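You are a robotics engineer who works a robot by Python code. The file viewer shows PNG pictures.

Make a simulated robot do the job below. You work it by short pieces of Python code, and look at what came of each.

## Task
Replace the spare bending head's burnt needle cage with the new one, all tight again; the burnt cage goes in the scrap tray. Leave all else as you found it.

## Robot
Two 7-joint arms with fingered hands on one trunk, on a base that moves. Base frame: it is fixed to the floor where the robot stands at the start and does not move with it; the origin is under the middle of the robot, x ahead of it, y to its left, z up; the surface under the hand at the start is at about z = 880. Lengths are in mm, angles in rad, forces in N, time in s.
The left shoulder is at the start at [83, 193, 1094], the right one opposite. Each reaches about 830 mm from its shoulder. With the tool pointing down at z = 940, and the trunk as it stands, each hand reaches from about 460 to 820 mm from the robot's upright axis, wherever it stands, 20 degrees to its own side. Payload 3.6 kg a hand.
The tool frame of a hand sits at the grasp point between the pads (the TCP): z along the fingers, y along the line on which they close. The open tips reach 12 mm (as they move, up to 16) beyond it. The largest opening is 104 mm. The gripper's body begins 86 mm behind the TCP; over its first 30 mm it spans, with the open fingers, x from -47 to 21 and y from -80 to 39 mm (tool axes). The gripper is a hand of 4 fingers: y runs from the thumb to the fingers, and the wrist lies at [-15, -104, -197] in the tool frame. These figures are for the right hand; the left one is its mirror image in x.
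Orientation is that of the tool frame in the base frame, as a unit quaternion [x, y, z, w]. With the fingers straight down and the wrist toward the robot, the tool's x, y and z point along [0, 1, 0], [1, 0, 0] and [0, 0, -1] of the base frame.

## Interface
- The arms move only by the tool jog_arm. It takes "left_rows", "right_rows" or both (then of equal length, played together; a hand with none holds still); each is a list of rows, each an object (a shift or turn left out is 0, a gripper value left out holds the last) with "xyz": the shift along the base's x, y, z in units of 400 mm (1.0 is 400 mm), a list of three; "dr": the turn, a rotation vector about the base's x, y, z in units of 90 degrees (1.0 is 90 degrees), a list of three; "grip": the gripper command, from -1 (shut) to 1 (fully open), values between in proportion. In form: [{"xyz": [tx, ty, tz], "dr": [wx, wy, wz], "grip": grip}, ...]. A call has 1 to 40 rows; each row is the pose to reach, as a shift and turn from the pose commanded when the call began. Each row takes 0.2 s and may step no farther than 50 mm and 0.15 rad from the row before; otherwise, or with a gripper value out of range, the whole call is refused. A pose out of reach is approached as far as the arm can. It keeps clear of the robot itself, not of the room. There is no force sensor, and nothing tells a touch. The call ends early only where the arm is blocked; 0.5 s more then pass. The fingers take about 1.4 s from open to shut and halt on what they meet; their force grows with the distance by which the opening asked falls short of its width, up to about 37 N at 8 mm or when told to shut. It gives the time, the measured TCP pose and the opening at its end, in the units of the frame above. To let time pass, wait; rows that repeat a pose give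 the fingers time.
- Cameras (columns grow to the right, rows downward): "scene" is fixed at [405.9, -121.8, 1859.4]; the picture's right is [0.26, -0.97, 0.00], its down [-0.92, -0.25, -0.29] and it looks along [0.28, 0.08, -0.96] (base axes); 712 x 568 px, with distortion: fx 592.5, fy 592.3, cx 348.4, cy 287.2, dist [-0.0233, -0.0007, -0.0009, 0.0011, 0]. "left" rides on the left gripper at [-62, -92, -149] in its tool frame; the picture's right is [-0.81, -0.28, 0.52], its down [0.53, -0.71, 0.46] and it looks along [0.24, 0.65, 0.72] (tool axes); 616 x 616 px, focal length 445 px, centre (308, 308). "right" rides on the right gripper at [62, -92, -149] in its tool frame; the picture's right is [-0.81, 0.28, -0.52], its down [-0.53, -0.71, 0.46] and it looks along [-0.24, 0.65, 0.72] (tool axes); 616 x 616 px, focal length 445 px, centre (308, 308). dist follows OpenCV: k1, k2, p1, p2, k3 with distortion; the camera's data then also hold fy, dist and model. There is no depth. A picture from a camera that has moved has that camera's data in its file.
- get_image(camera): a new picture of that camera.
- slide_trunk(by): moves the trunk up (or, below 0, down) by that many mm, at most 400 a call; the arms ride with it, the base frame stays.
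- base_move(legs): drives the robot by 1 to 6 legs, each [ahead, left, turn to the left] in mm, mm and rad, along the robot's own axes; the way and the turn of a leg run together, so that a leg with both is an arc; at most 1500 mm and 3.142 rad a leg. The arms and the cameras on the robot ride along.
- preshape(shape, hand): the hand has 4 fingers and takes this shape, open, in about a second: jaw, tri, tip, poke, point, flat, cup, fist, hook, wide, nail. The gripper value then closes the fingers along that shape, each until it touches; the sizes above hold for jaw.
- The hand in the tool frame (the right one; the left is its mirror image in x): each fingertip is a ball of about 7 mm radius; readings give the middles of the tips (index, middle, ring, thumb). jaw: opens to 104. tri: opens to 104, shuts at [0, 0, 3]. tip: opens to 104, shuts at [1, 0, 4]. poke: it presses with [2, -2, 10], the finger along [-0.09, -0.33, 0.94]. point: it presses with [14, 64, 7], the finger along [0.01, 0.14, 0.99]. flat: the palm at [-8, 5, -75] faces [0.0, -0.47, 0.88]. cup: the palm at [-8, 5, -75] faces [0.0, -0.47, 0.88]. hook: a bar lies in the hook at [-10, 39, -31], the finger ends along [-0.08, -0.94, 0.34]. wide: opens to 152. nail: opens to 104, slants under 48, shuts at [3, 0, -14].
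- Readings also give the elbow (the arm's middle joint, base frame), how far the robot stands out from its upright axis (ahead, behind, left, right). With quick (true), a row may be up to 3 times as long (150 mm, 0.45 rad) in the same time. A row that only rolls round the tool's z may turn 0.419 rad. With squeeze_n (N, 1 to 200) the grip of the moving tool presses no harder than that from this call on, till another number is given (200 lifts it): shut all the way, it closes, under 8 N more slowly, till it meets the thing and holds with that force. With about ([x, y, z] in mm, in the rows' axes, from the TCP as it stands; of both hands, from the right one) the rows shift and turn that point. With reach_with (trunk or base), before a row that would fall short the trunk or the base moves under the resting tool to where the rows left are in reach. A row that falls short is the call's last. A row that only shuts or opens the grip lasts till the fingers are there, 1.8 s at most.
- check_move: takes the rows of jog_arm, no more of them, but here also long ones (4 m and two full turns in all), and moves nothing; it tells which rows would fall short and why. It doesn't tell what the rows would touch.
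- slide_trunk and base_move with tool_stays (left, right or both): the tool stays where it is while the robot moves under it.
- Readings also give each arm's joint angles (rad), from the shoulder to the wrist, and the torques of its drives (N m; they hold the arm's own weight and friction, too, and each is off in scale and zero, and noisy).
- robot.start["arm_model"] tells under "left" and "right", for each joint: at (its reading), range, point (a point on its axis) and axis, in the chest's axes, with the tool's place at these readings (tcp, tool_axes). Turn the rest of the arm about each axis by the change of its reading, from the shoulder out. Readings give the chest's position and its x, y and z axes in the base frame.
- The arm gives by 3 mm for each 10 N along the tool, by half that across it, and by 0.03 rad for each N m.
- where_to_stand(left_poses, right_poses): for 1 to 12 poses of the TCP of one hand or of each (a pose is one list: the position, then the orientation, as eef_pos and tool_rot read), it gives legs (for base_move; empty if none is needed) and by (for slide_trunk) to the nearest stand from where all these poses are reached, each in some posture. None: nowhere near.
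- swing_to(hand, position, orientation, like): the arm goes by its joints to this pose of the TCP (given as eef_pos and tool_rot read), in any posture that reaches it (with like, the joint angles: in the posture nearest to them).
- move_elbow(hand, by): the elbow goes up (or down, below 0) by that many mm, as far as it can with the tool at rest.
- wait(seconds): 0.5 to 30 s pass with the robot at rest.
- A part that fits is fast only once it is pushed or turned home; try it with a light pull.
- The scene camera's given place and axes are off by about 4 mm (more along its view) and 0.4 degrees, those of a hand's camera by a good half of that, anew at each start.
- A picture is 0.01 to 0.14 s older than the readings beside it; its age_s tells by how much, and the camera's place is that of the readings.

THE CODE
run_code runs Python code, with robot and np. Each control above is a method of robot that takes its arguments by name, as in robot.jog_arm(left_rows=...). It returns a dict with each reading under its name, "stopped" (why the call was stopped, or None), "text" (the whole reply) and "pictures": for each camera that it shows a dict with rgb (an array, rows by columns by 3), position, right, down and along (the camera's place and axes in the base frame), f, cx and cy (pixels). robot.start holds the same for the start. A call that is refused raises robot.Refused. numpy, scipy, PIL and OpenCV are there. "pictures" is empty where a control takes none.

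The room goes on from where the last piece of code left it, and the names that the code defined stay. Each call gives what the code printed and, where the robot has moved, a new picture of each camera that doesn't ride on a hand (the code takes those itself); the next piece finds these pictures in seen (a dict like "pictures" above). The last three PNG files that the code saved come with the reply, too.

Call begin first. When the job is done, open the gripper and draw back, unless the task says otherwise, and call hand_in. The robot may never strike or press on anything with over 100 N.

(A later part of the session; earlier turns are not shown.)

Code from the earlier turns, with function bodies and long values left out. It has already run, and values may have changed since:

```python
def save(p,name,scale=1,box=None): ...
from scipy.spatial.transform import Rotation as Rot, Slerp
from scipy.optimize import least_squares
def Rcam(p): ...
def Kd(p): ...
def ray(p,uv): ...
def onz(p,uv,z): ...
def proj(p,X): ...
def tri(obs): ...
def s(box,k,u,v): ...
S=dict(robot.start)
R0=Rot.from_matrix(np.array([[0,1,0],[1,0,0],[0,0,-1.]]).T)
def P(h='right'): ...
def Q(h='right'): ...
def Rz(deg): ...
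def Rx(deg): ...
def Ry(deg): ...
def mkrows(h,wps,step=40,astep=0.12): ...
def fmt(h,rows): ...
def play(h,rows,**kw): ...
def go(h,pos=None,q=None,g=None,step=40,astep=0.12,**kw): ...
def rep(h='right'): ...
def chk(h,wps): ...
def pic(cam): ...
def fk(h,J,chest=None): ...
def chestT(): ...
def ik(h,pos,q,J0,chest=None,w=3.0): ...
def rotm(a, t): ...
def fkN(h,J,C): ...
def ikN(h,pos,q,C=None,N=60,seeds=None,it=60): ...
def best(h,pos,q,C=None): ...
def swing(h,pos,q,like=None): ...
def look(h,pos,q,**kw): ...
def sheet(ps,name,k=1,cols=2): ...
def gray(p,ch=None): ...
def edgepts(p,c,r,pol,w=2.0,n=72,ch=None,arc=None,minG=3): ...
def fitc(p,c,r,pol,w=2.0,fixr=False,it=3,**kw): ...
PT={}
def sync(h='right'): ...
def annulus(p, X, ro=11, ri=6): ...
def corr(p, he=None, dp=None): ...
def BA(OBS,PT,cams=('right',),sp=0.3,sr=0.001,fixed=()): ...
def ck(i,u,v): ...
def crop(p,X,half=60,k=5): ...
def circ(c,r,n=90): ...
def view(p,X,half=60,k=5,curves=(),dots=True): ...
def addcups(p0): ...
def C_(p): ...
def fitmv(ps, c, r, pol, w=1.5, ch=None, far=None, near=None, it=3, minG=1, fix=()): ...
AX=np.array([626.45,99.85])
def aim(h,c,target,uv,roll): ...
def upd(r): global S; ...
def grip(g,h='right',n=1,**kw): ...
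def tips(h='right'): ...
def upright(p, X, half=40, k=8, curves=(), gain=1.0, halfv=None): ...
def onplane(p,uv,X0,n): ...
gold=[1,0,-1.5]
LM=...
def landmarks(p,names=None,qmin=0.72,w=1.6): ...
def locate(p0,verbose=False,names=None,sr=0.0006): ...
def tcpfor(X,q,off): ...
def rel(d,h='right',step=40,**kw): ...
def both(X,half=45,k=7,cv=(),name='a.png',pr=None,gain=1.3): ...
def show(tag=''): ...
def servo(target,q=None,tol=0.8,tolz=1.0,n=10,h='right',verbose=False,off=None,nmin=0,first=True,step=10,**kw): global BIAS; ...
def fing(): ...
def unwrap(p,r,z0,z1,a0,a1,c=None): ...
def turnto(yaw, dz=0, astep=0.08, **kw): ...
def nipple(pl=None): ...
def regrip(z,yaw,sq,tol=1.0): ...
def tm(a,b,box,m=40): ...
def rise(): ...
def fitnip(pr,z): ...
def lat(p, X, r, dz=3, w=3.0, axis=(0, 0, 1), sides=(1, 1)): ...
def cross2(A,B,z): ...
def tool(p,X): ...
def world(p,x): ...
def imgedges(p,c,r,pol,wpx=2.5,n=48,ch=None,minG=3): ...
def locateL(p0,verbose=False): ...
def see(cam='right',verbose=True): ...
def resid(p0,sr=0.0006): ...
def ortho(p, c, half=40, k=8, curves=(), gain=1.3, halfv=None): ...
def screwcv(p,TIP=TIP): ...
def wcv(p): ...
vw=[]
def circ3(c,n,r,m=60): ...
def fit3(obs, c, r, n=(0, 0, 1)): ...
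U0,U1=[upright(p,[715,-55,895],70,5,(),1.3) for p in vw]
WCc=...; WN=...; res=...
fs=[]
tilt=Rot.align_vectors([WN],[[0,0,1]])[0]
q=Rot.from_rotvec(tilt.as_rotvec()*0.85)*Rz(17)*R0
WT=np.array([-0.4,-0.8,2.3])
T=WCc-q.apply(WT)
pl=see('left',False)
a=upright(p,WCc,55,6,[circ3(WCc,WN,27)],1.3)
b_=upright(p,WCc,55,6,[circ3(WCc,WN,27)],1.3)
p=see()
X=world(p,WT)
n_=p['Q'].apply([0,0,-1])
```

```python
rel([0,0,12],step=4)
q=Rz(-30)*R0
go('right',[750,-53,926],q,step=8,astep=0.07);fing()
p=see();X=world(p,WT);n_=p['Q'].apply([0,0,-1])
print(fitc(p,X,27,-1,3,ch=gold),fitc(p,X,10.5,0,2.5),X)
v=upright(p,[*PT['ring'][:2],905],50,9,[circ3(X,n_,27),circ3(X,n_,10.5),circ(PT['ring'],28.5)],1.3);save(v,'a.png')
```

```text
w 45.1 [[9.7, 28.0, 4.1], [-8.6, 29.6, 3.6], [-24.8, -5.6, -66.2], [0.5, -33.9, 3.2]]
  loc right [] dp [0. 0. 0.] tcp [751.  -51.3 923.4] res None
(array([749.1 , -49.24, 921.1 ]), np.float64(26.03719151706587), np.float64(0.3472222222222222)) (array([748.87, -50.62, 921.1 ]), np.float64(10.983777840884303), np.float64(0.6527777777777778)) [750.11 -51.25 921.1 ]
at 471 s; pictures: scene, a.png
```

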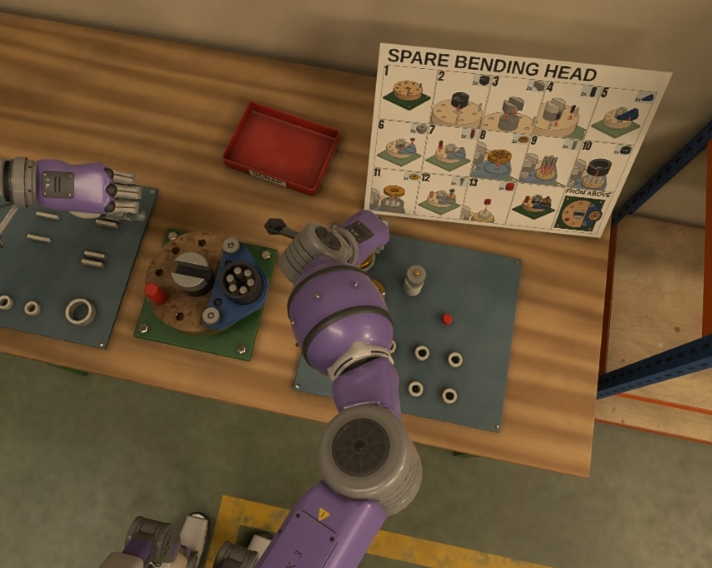

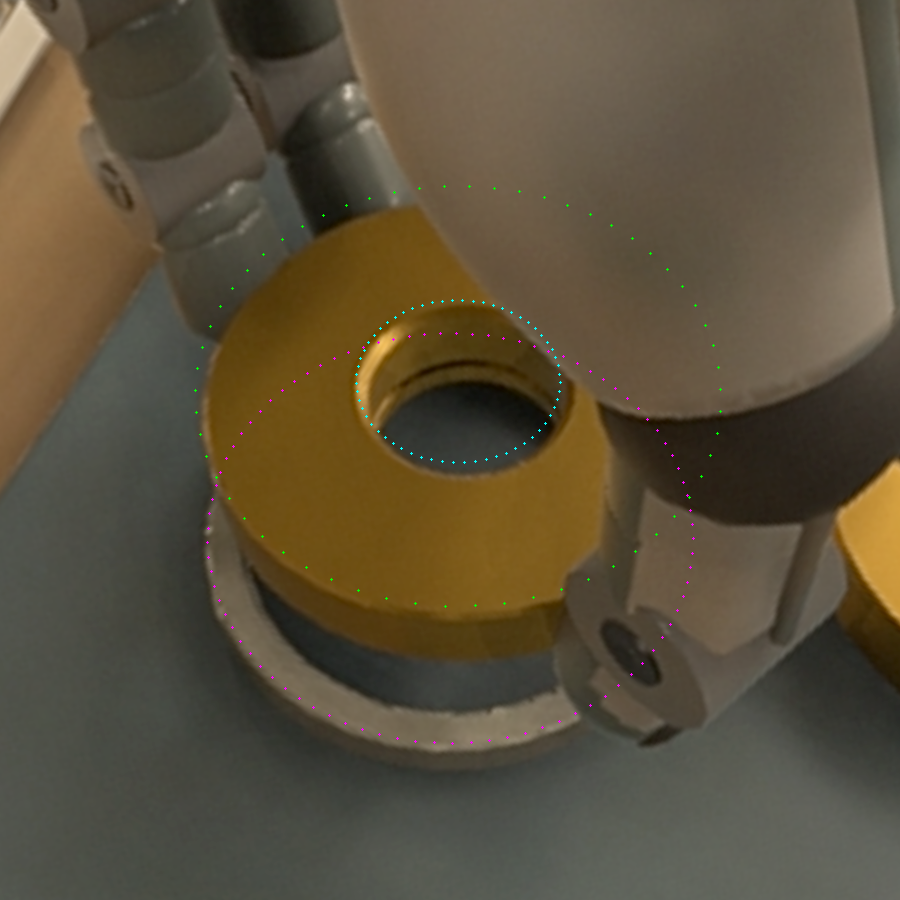

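```python
WT=np.array([-0.2,-2.4,2.3])
p=servo([*PT['ring'][:2],904.5],q,off=WT,tol=0.9,tolz=1.2,step=5,n=6)
rel([0,0,-4.5],step=1.5);p=see();print(world(p,WT));fing()
grip(0.15);grip(0.37);p=see()
a=upright(p,[*PT['ring'][:2],899],50,7,[circ([*PT['ring'][:2],899.2],27)],1.3)
rel([0,0,60],step=10);p=see()
print(fitc(p,[*PT['ring'][:2],898.5],27,-1,3,ch=gold))
sheet([a,upright(p,[*PT['ring'][:2],899],50,7,[circ([*PT['ring'][:2],899.2],27)],1.3)],'a.png')
```

```text
servo n 0 e [-0.56 -0.4   0.21] rot [ 0.26  0.02 -0.41] LM 0 bias [ 0.83  1.81 -2.25]
  loc right [] dp [0. 0. 0.] tcp [754.4 -54.2 903.1] res None
[752.22 -53.19 900.8 ]
w 45.1 [[9.7, 28.0, 4.1], [-8.6, 29.6, 3.6], [-24.8, -5.6, -66.2], [0.5, -33.9, 3.2]]
  loc right [] dp [0. 0. 0.] tcp [754.5 -54.3 903. ] res None
  loc right [] dp [0. 0. 0.] tcp [754.2 -55.2 961.3] res None
(array([751.19, -53.87, 898.5 ]), np.float64(28.350719748049716), np.float64(0.5555555555555556))
at 477 s; pictures: scene, a.png
```

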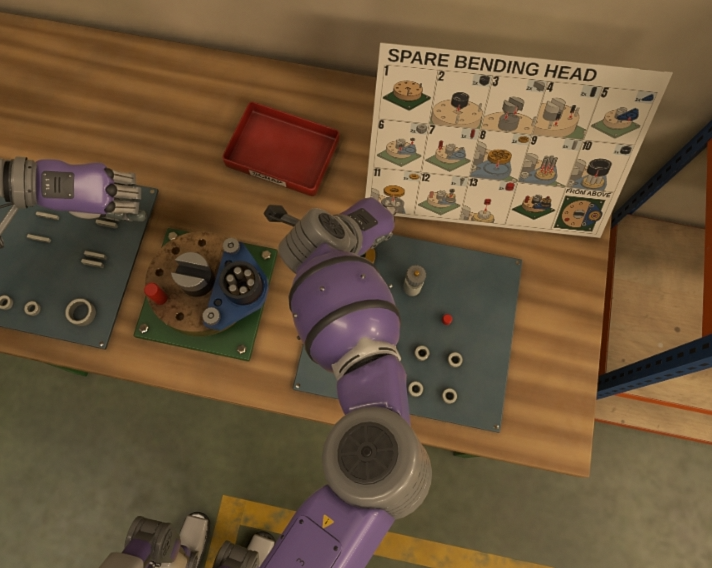

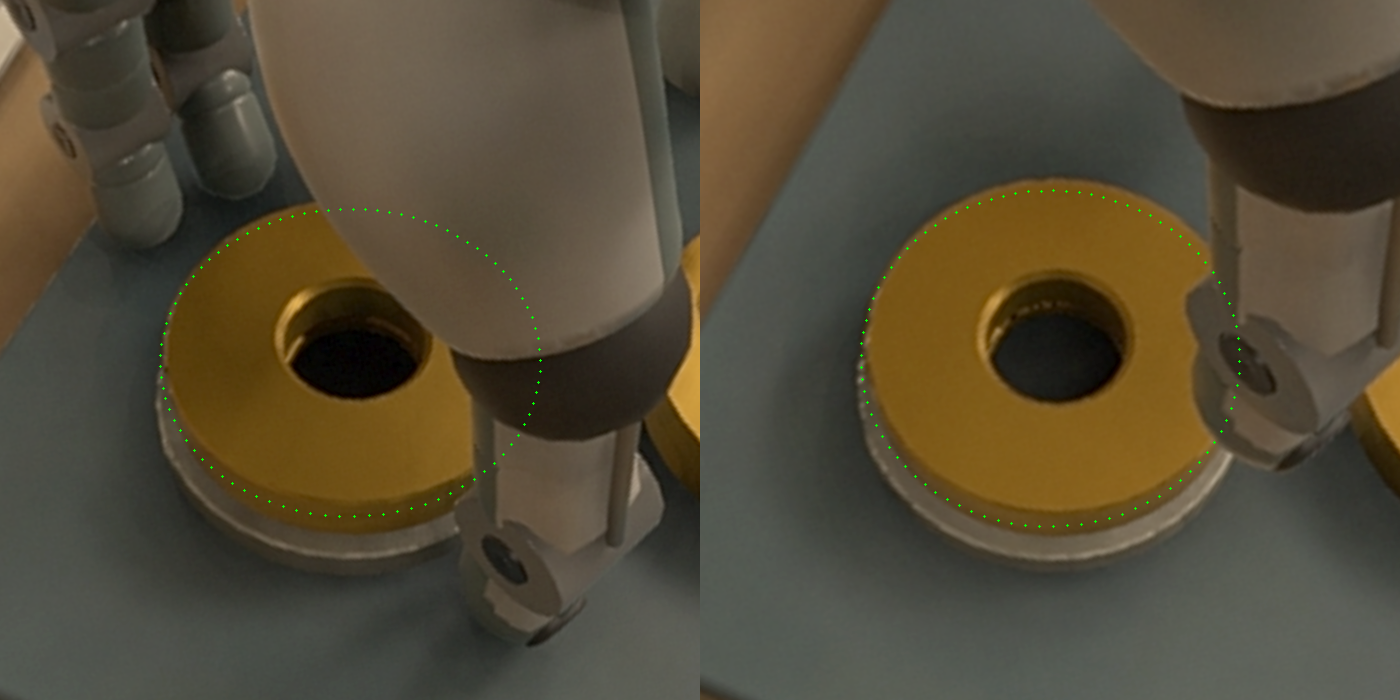

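```python
LM.pop('ring')
q=Rz(15)*R0
go('right',[740,-50,1060],g=0.55,step=30);go('right',[626,100,1065],q,step=30)
pr=see();pl=see('left',False)
a=fitc(pr,[*AX,1008],29.5,0,2.5,minG=1);b_=fitc(pr,[*AX,1008],24,0,2,minG=1);print(a,b_)
sheet([upright(p,[*AX,1000],42,8,[circ(a[0],a[1]),circ(b_[0],b_[1])],1.6) for p in(pr,pl)],'a.png')
```

```text
loc right ['nutA', 'nutB'] dp [ 0.44  1.09 -1.  ] tcp [ 627.24  103.19 1063.3 ] res 0.13
(array([ 625.27,  101.73, 1008.  ]), np.float64(29.68861818261208), np.float64(0.5972222222222222)) (array([ 624.81,  100.58, 1008.  ]), np.float64(23.939758230787426), np.float64(0.4861111111111111))
at 480 s; pictures: scene, a.png
```

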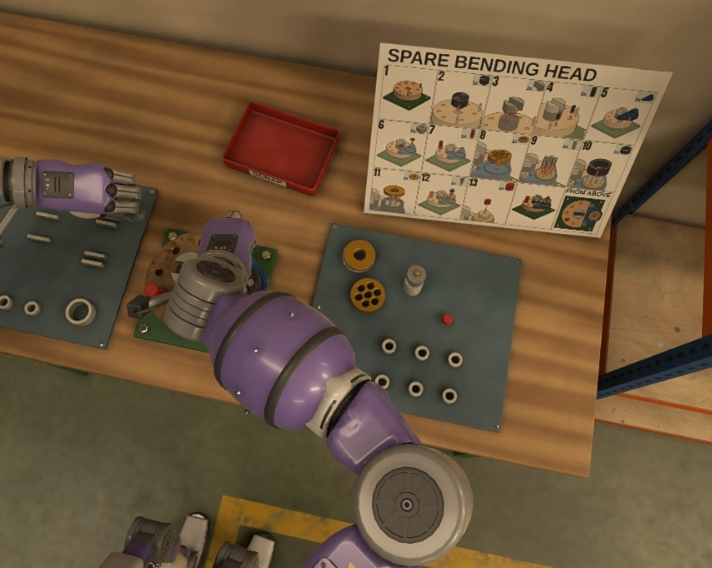

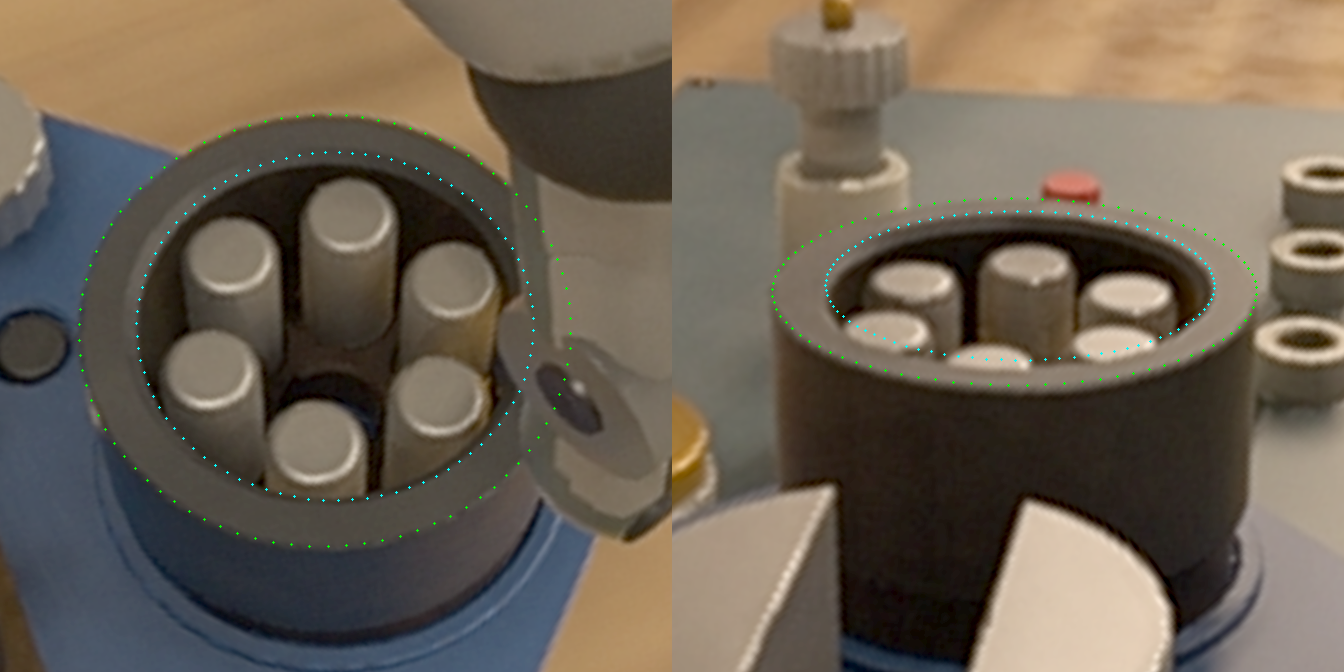

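```python
RC=np.array([625.2,101.2])
p=servo([*RC,1003.5],q,off=[-0.3,-1.8,0],tol=0.9,tolz=1.2,step=8,n=8)
grip(-1,squeeze_n=15);upd(robot.wait(seconds=1));fing()
pg=see();RT=tool(pg,[*RC,1008]);print(RT)
vs=[]
for dz in(6,10):
    rel([0,0,dz],step=2);fing();pr=see('right',False);pl=see('left',False);vs+=[upright(p,[*AX,1000],48,6,(),1.6) for p in(pr,pl)]
sheet(vs,'a.png')
```

```text
servo n 6 e [-0.07  0.46 -0.51] rot [-0.02  0.16 -0.35] LM 2 bias [ 0.85  1.93 -3.05]
w 51.6 [[9.6, 31.1, 4.1], [-8.9, 32.2, 3.3], [-25.4, -6.8, -62.8], [0.0, -36.9, 3.1]]
  loc right ['nutA', 'nutB'] dp [ 0.87  0.65 -0.65] tcp [ 626.87  101.15 1003.45] res 0.18
[ 0.49 -1.58 -4.56]
w 51.3 [[9.6, 31.1, 4.1], [-8.9, 32.2, 3.3], [-24.5, -4.9, -66.0], [0.0, -36.9, 3.1]]
w 51.3 [[9.6, 31.1, 4.1], [-8.9, 32.2, 3.3], [-24.7, -4.4, -66.1], [-1.5, -36.7, 3.3]]
at 492 s; pictures: scene, a.png
```

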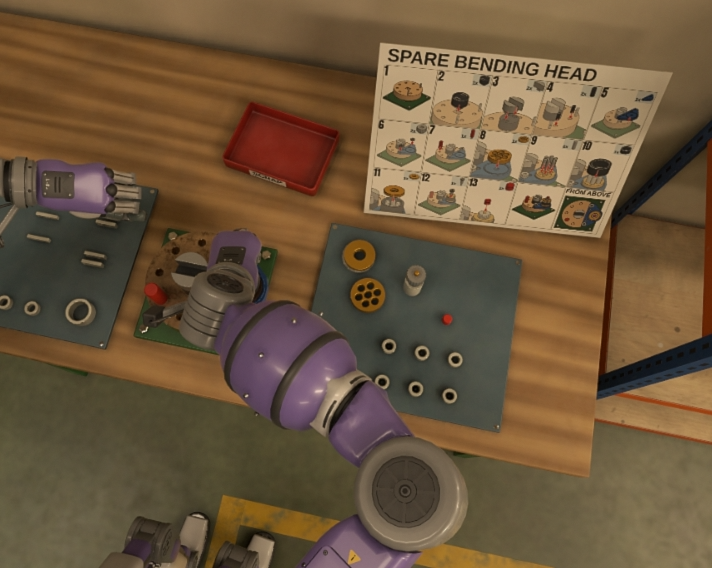

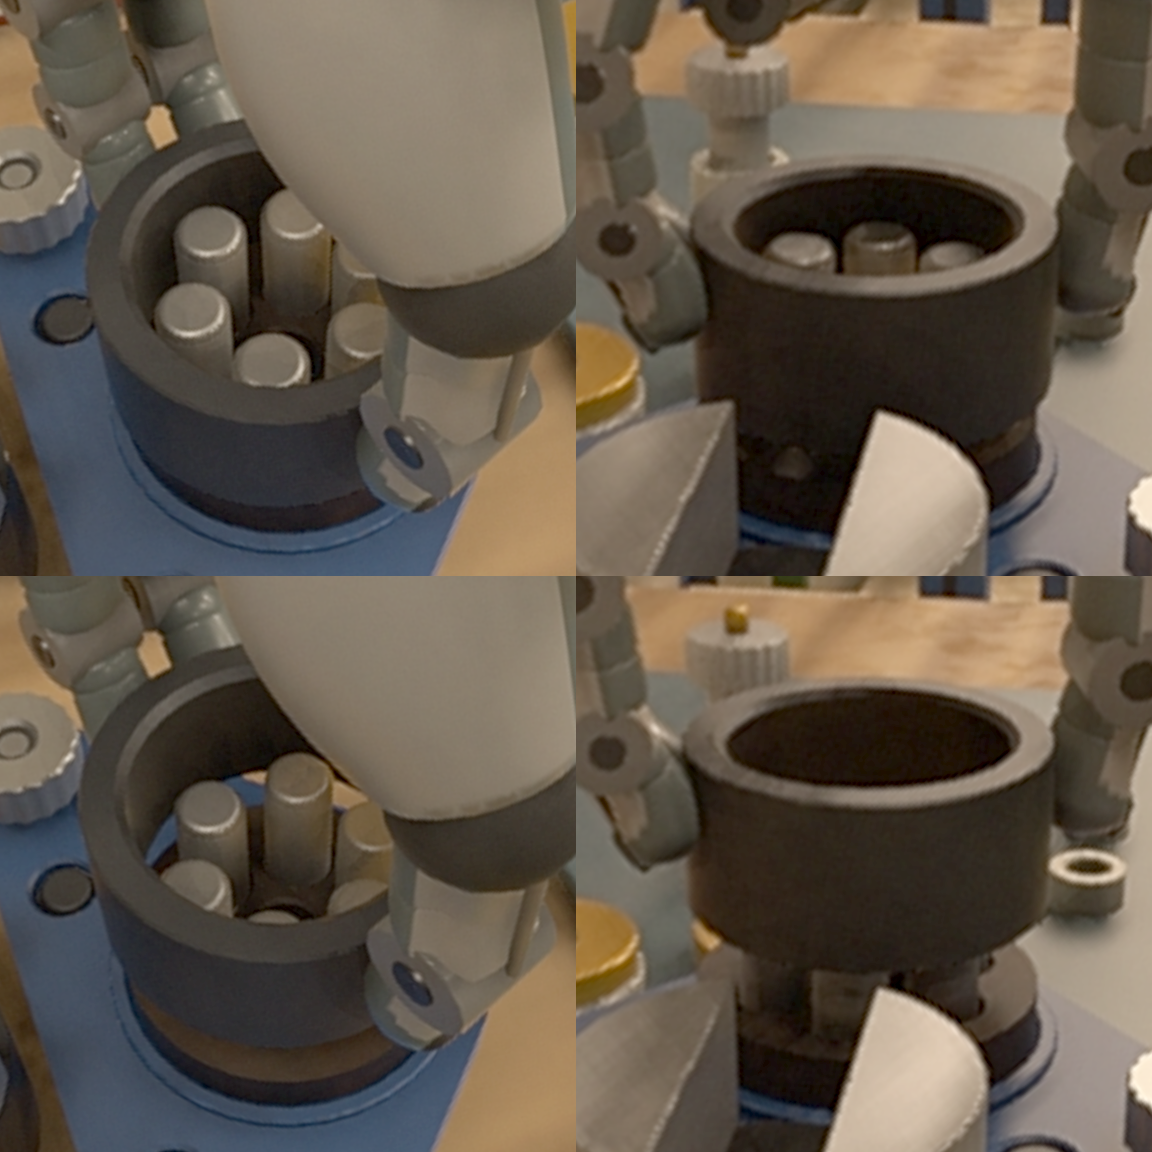

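```python
vs=[]
for dz in(12,18):
    rel([0,0,dz],step=2.5);fing();pr=see('right',False);pl=see('left',False);X=world(pr,RT);vs+=[upright(p,[*AX,1010],52,6,[circ(X,29.5,40),circ(X-[0,0,30],29.5,40)],1.6) for p in(pr,pl)]
sheet(vs,'a.png')
```

```text
w 50.8 [[9.6, 31.1, 4.1], [-8.9, 32.2, 3.3], [-24.7, -4.4, -66.1], [-0.4, -36.7, 3.4]]
w 50.8 [[9.6, 31.1, 4.1], [-8.9, 32.2, 3.3], [-24.7, -4.4, -66.1], [-0.4, -36.7, 3.4]]
at 495 s; pictures: scene, a.png
```

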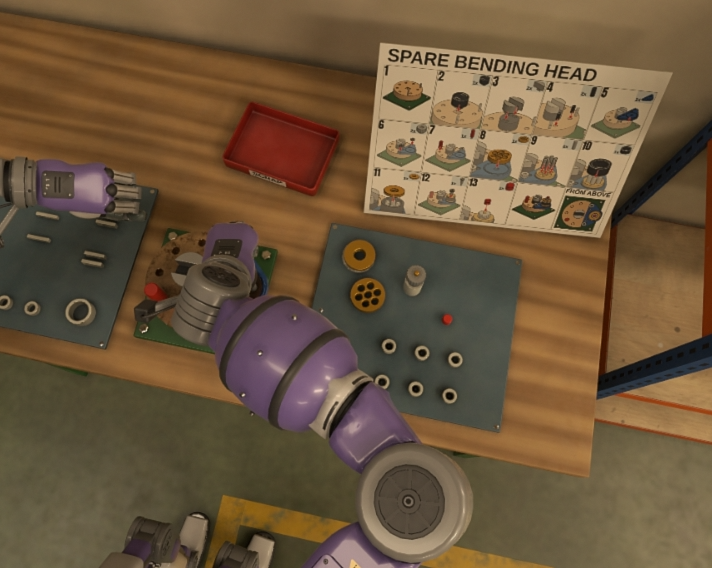

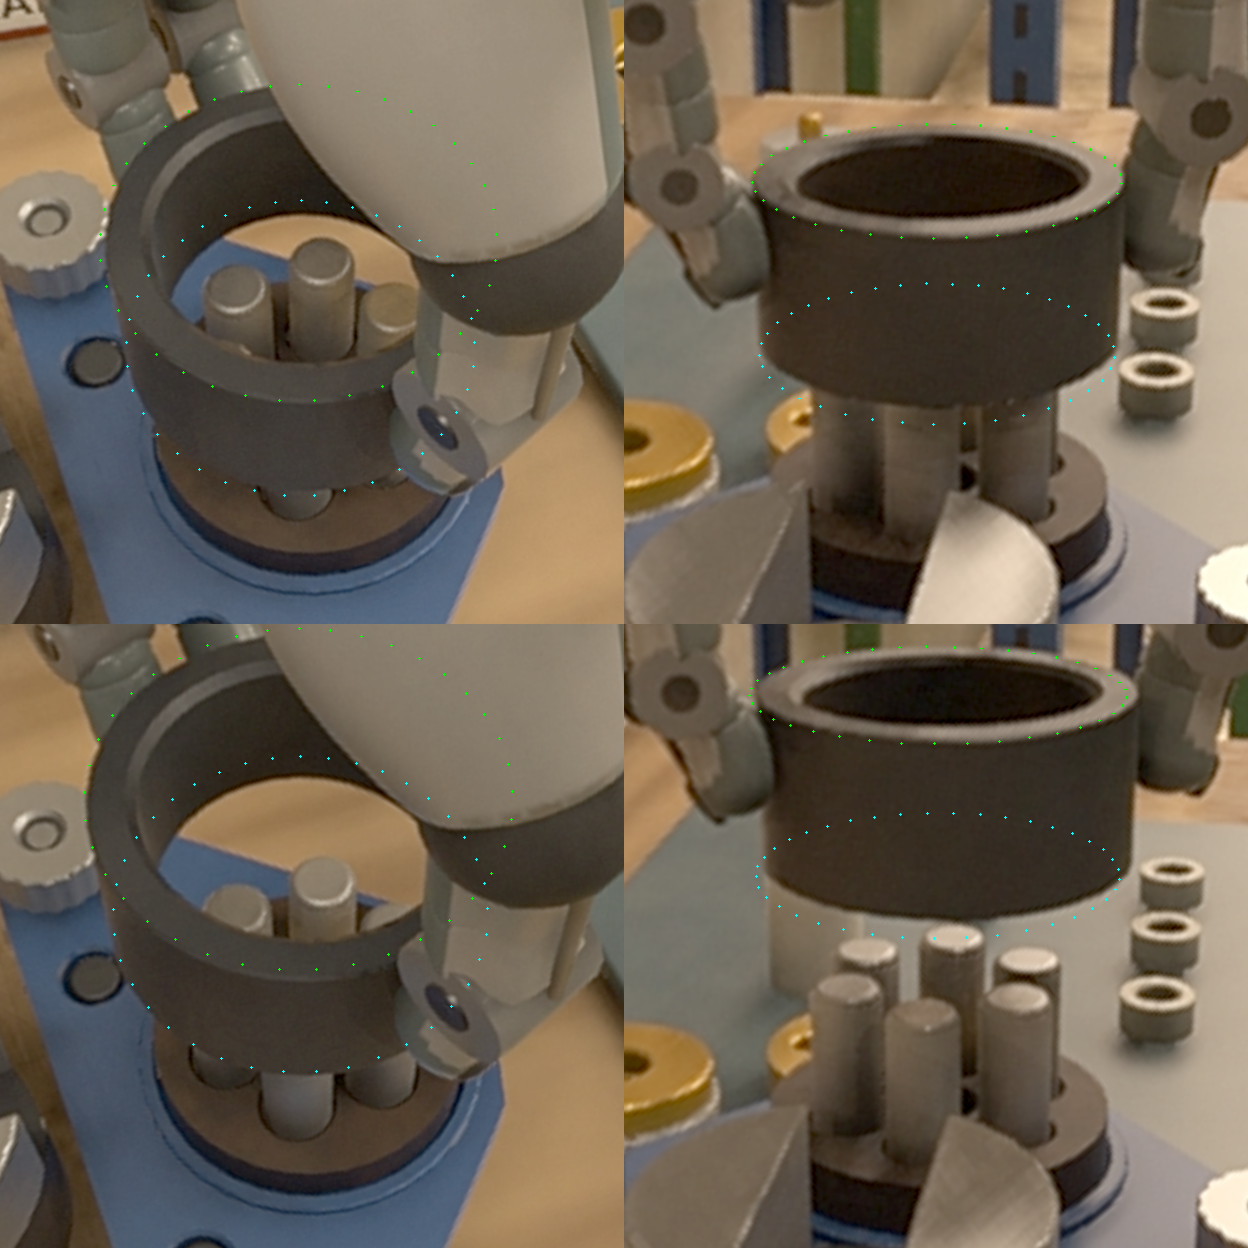

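```python
RB=np.array([0.3,-3,23.5])
go('right',[600,-30,1050],step=15);fing()
p=servo([585,-55,897],q,off=RB,tol=3,tolz=2,step=15);fing()
z=world(p,RB)[2];rel([0,0,884.6-z],step=2);p=see();print(world(p,RB));fing()
grip(0.25);grip(0.5);p=see();a=upright(p,[585,-55,900],55,6,[circ([585,-55,913],29.5)],1.4)
rel([0,0,60],step=12);p=see();print(fitc(p,[585,-55,913],29.5,0,3,minG=1))
sheet([a,upright(p,[585,-55,900],55,6,[circ([585,-55,913],29.5)],1.4)],'b.png')
go('right',[600,-20,1060],g=-0.3,step=30)
nv=[]
for pos,yaw in[((615,60,1045),15),((640,50,1045),70),((610,85,1050),-30)]:
    go('right',pos,Rz(yaw)*R0,step=30);upd(robot.wait(seconds=0.5));nv.append(see())
pl=see('left')
sheet([upright(p,[*AX,990],42,8,(),1.5) for p in nv+[pl]],'a.png')
```

```text
w 50.8 [[9.6, 31.1, 4.1], [-8.9, 32.2, 3.3], [-24.7, -4.4, -66.1], [-0.4, -36.7, 3.4]]
  servo n 0 e [-1.79  1.08  0.61] rot [-0.03  0.16 -0.37] LM 2 bias [ 1.71  1.39 -3.35]
w 50.5 [[9.6, 31.1, 4.1], [-8.9, 32.2, 3.3], [-24.7, -4.4, -66.1], [-0.4, -36.7, 3.4]]
  loc right ['c0', 'c1'] dp [-0.27  0.45 -0.53] tcp [588.03 -54.15 908.87] res 0.09
[585.12 -54.64 885.36]
w 50.5 [[9.6, 31.1, 4.1], [-8.9, 32.2, 3.3], [-24.7, -4.4, -66.1], [-0.4, -36.7, 3.4]]
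  loc right ['c0', 'c1'] dp [-0.19  0.42 -0.7 ] tcp [588.11 -54.08 908.6 ] res 0.04
  loc right ['c1'] dp [-0.27  0.31 -0.47] tcp [588.03 -54.39 970.93] res 0.05
(array([585.39, -54.42, 913.  ]), np.float64(29.95427826579765), np.float64(0.6805555555555556))
  loc right ['nutA', 'nutB'] dp [ 0.59 -0.68 -0.61] tcp [ 616.59   59.12 1041.39] res 0.21
  loc right ['nutA'] dp [0.05 0.69 0.39] tcp [ 641.95   52.49 1042.49] res 0.05
  loc right ['nutA', 'nutB', 'c1', 'c3', 'c4'] dp [-0.11  0.44 -0.17] tcp [ 609.59   84.74 1045.63] res 0.21
  locL n 16 dp [ 0.5  -0.34 -0.94] [-0.11  0.01  0.08] res 0.13
at 514 s; pictures: scene, b.png, a.png
```

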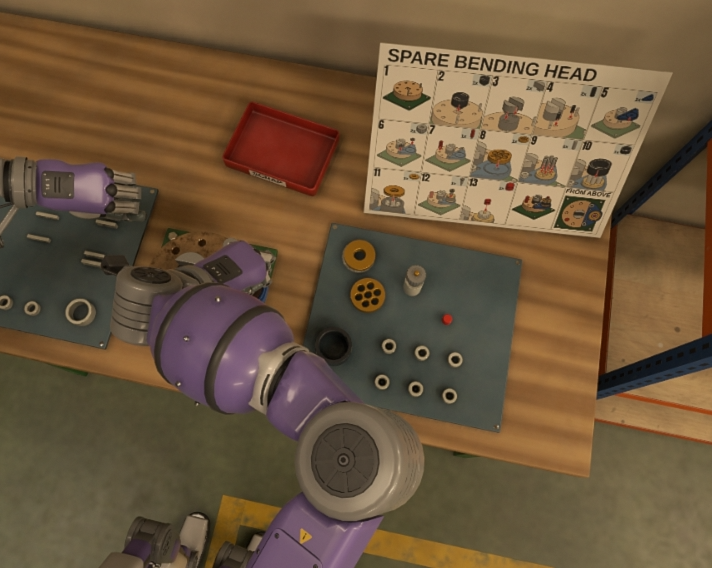

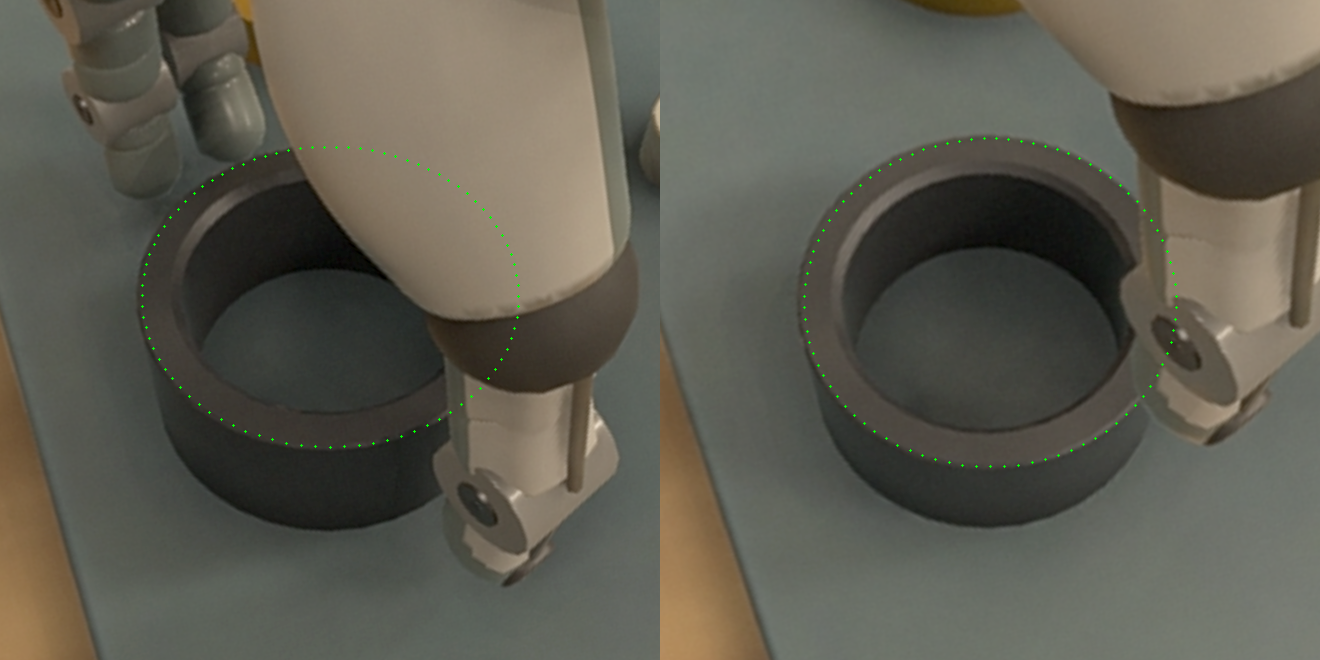

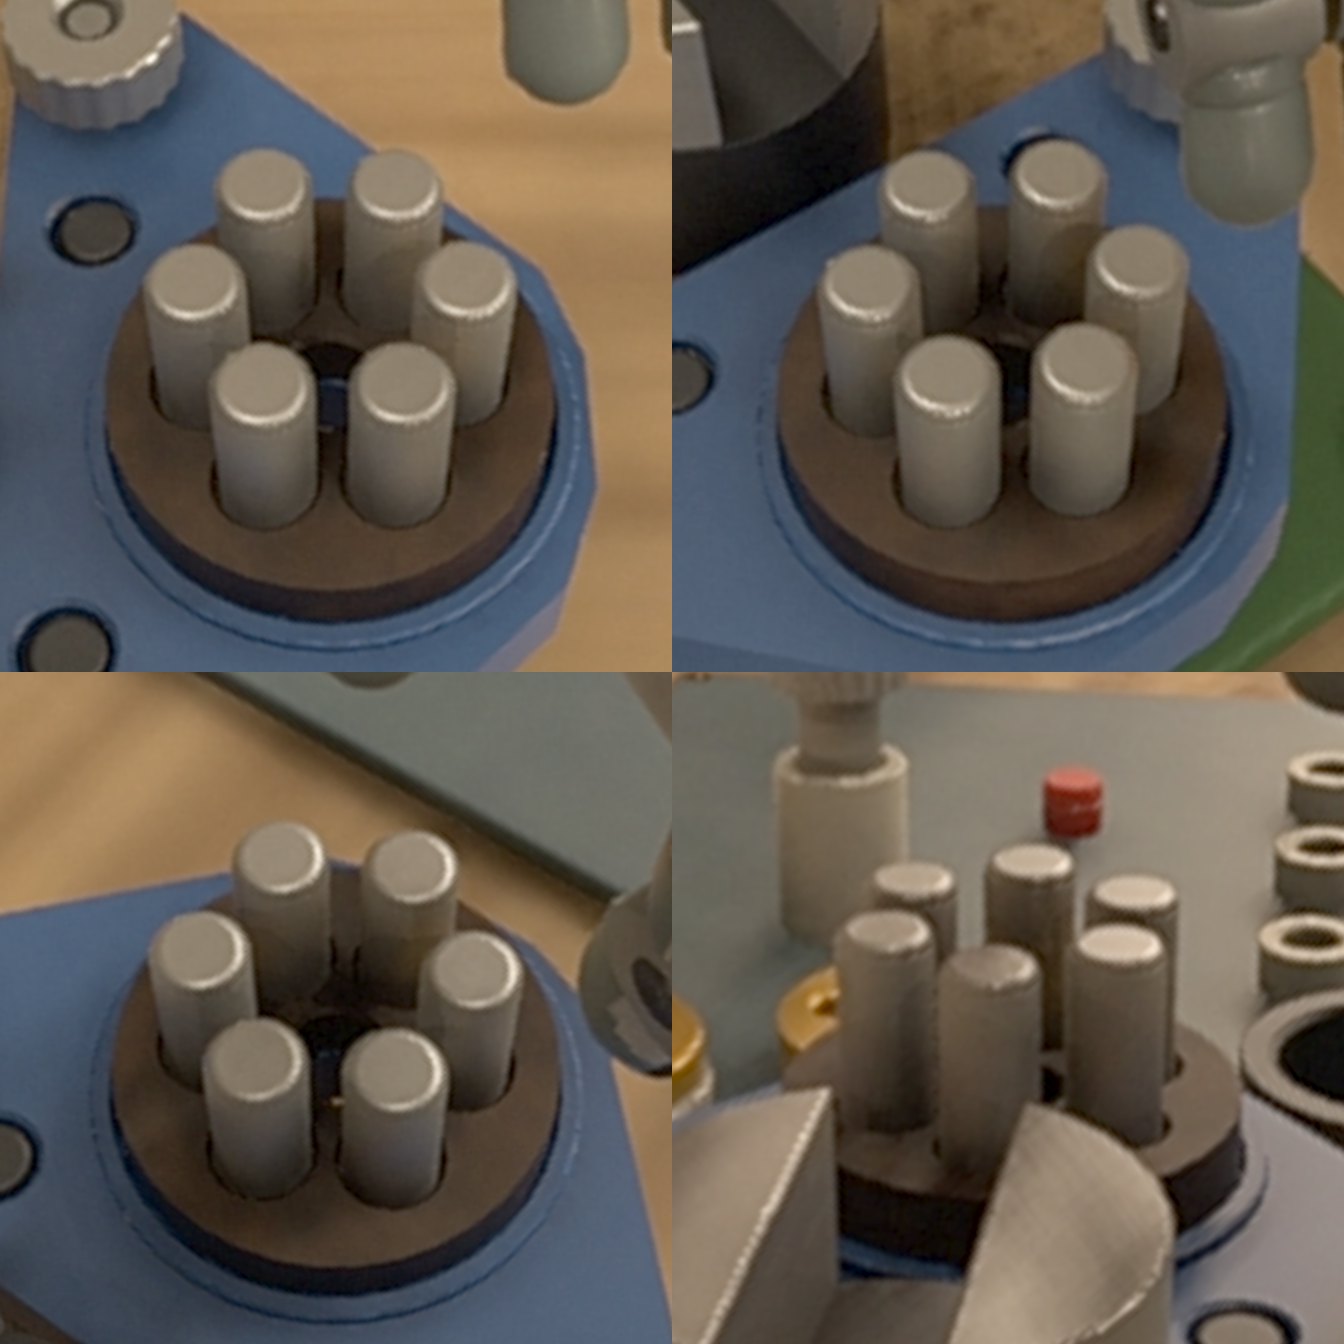

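```python
for n in('dowA','dowB'):
    x,qq=fitmv(nv,PT[n],6.35,1,1.5,ch=[0,0,1]);print(n,x,qq,PT[n]);PT[n]=x[:3];LM[n]=(x[3],1,[0,0,1])
UV=[upright(p,[*AX,990],42,8,(),1.5) for p in nv+[pl]]
clk=[[(264,184),(397,184),(466,276),(402,378),(262,379),(195,278)],
     [(1139-672,259),(1085-672,358),(947-672,371),(870-672,281),(927-672,185),(1059-672,174)],
     [(200,947-672),(281,857-672),(411,866-672),(473,967-672),(394,1069-672),(256,1057-672)]]
A=[onz(UV[i],np.array(clk[i],float),1003) for i in range(3)]
NT=[]
for k in range(6):
    o=[(UV[i],np.array(clk[i][np.argmin(np.linalg.norm(A[i]-A[0][k],axis=1))],float)) for i in range(3)]
    X,res=tri(o);NT.append(X);d=X[:2]-AX;print(k,X,'r',np.hypot(*d).round(1),'ang',np.degrees(np.arctan2(d[1],d[0])).round(0))
NT=np.array(NT);print(NT.mean(0))
print('cage top',fitmv(nv,[*AX,979],29,0,2,near=100))
print('seat',fitmv(nv,[*AX,970],32.5,0,1.5,near=100,ch=[0,0,1]))
cv=[np.concatenate([circ(X,5,14) for X in NT]),circ([*AX,979],29,60),circ([*AX,970],32.5,60),circ([*AX,967],33,60)]
sheet([upright(p,[*AX,990],42,8,cv,1.5) for p in nv+[pl]],'a.png')
```

```text
dowA [591.79 132.37 966.81   6.35] 0.86 [591.98 131.57 967.02]
dowB [656.03 136.52 966.77   6.29] 0.8 [656.69 135.65 967.02]
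0 [ 639.71  109.26 1003.45] r 16.3 ang 35.0
1 [ 640.57   93.14 1003.29] r 15.6 ang -25.0
2 [ 627.18   84.5  1003.71] r 15.4 ang -87.0
3 [ 612.76   91.46 1003.91] r 16.1 ang -149.0
4 [ 611.96  107.62 1003.4 ] r 16.4 ang 152.0
5 [ 625.15  116.44 1003.68] r 16.6 ang 94.0
[ 626.22  100.4  1003.57]
cage top (array([625.93, 100.7 , 979.3 ,  29.15]), 0.81)
seat (array([626.18, 100.84, 968.71,  32.93]), 0.66)
at 514 s; pictures: a.png
```

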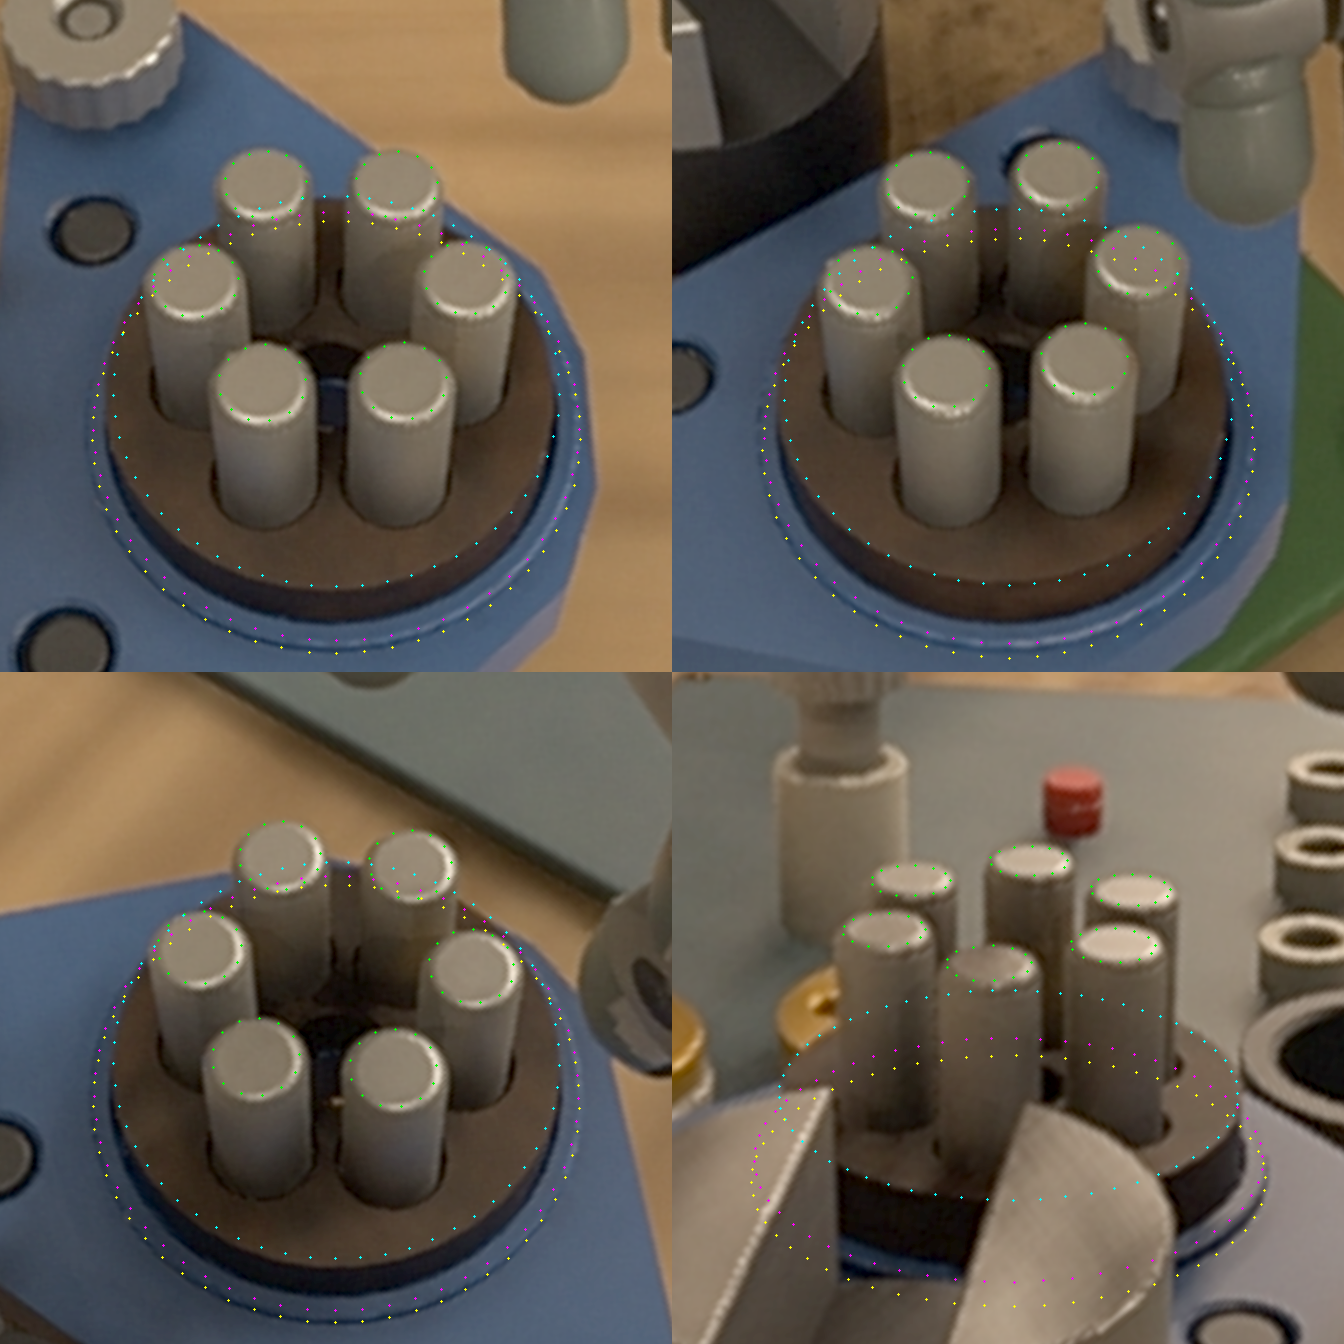

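```python
AX=np.array([626.2,100.5])
q=Rz(34)*R0
go('right',[*NT[0][:2],1040],q,g=-0.78,step=30);upd(robot.wait(seconds=0.5));fing()
NOFF=np.array([-0.2,0,0.7])
p=servo(NT[0]+[0,0,15.5],q,off=NOFF,tol=0.7,tolz=1.2,step=8,n=8)
pr,pl=both([*NT[0][:2],1000],half=36,k=9,pr=p,gain=1.5)
```

```text
w 10.8 [[9.5, 13.1, 4.0], [-8.6, 12.8, 3.6], [-24.5, -6.4, -55.1], [0.4, -13.0, 2.6]]
  servo n 0 e [ 0.06  0.55 -0.2 ] rot [0.05 0.1  0.21] LM 3 bias [ 1.69  1.12 -3.25]
at 518 s; pictures: scene, a.png
```

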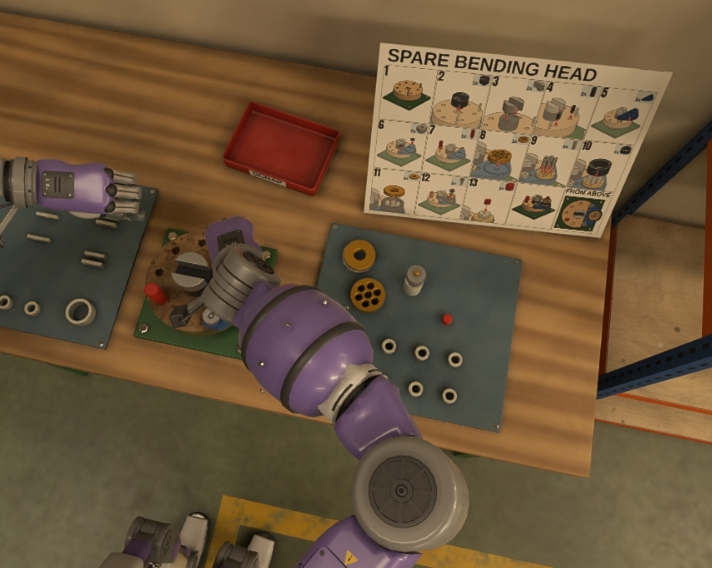

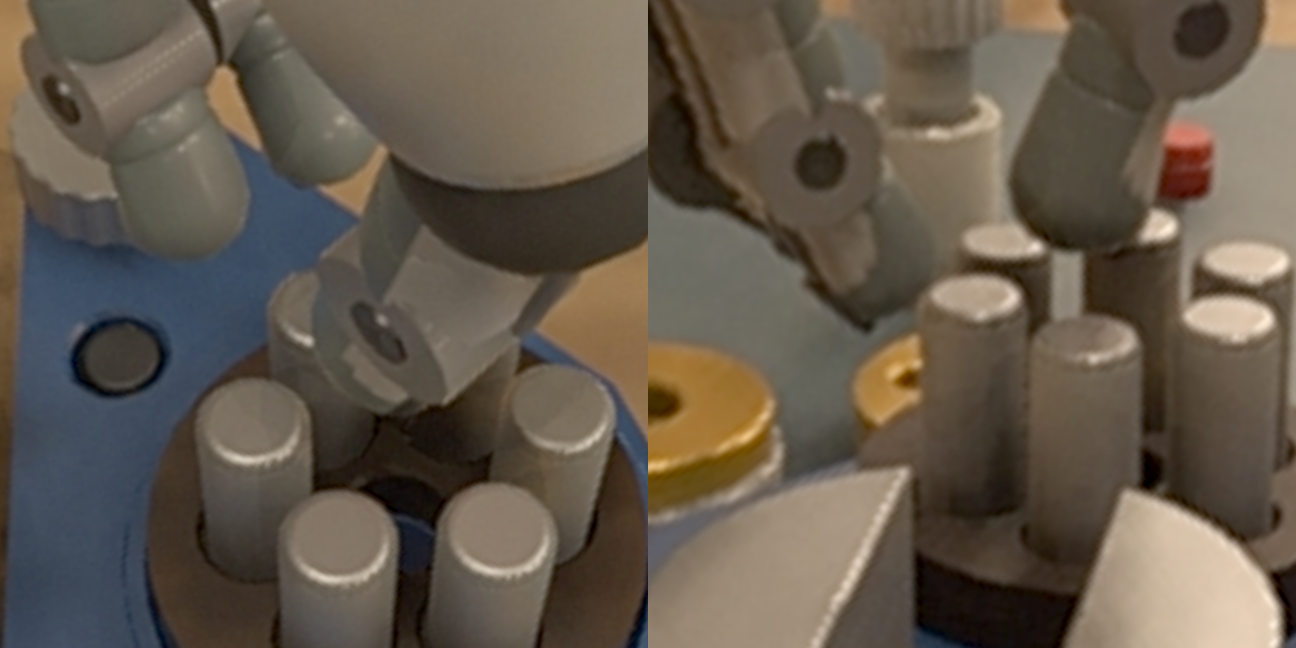

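```python
rel([0,0,-8],step=2);p=see();print(NT[0]-world(p,NOFF));fing()
p=servo(NT[0],q,off=NOFF,tol=0.8,tolz=1.0,step=2,n=6,verbose=True);fing()
pr,pl=both([*NT[0][:2],1000],half=36,k=9,pr=p,gain=1.5)
```

```text
loc right ['nutA', 'dowA', 'dowB'] dp [ 0.76 -1.28  0.17] tcp [ 641.36  107.52 1012.47] res 0.12
[-1.76  1.91 -8.32]
w 10.8 [[9.5, 13.1, 4.0], [-8.6, 12.8, 3.6], [-24.5, -6.4, -55.1], [0.4, -13.0, 2.6]]
  servo e [ 2.49 -1.6   0.61] rot [0.06 0.1  0.22] ['nutA', 'dowA', 'dowB']
  servo e [ 0.59 -0.95 -1.26] rot [0.11 0.2  0.21] ['nutA', 'dowA', 'dowB']
  servo e [-0.05 -0.7   0.32] rot [0.05 0.1  0.2 ] ['nutA', 'dowA', 'dowB']
  servo n 2 e [-0.05 -0.7   0.32] rot [0.05 0.1  0.2 ] LM 3 bias [ 0.25  2.41 -3.22]
w 10.8 [[9.5, 13.1, 4.0], [-8.6, 12.8, 3.6], [-24.5, -6.4, -55.1], [0.4, -13.0, 2.6]]
at 523 s; pictures: scene, a.png
```

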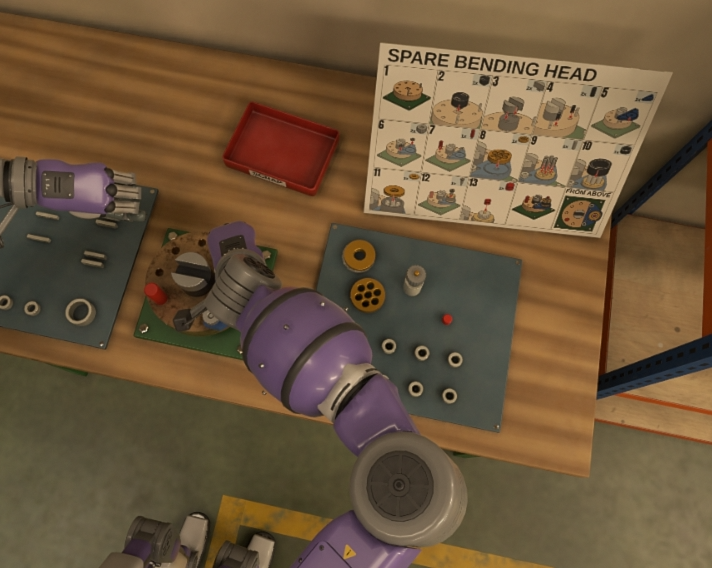

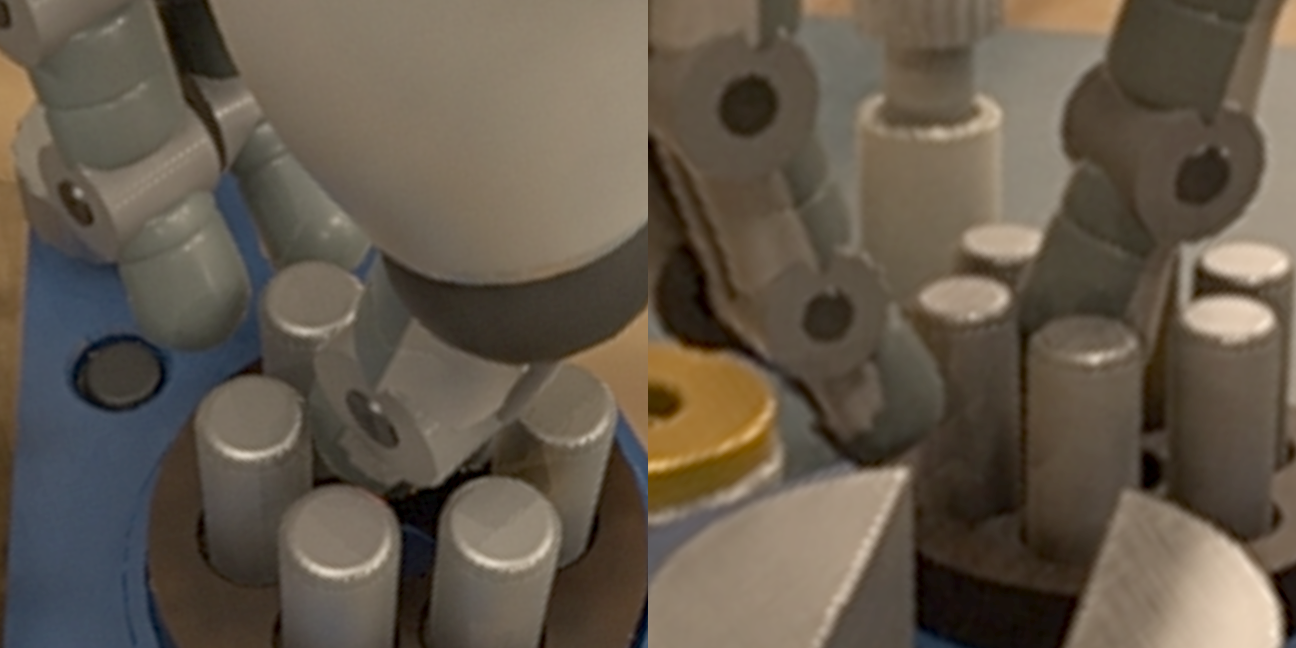

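```python
grip(-1,squeeze_n=6);upd(robot.wait(seconds=1));fing()
pg=see();vs=[upright(p,[*NT[0][:2],1000],36,8,(),1.5) for p in(pg,see('left',False))]
rel([0,0,8],step=2);fing();vs+=[upright(p,[*NT[0][:2],1000],36,8,(),1.5) for p in(see(),see('left',False))]
sheet(vs,'a.png')
```

```text
w 3.9 [[9.7, 7.8, 4.7], [-9.5, 8.5, 4.1], [-25.2, -4.4, -64.9], [0.9, -9.5, 2.8]]
  loc right ['nutA', 'dowA', 'dowB'] dp [-0.2  -0.21 -1.59] tcp [ 639.8   110.19 1003.41] res 0.34
w 3.9 [[9.7, 7.8, 4.7], [-9.5, 8.5, 4.1], [-25.2, -4.4, -64.9], [0.9, -9.5, 2.8]]
  loc right ['nutA', 'dowA', 'dowB'] dp [-0.63  0.62 -0.74] tcp [ 638.77  109.62 1012.06] res 0.21
at 529 s; pictures: scene, a.png
```

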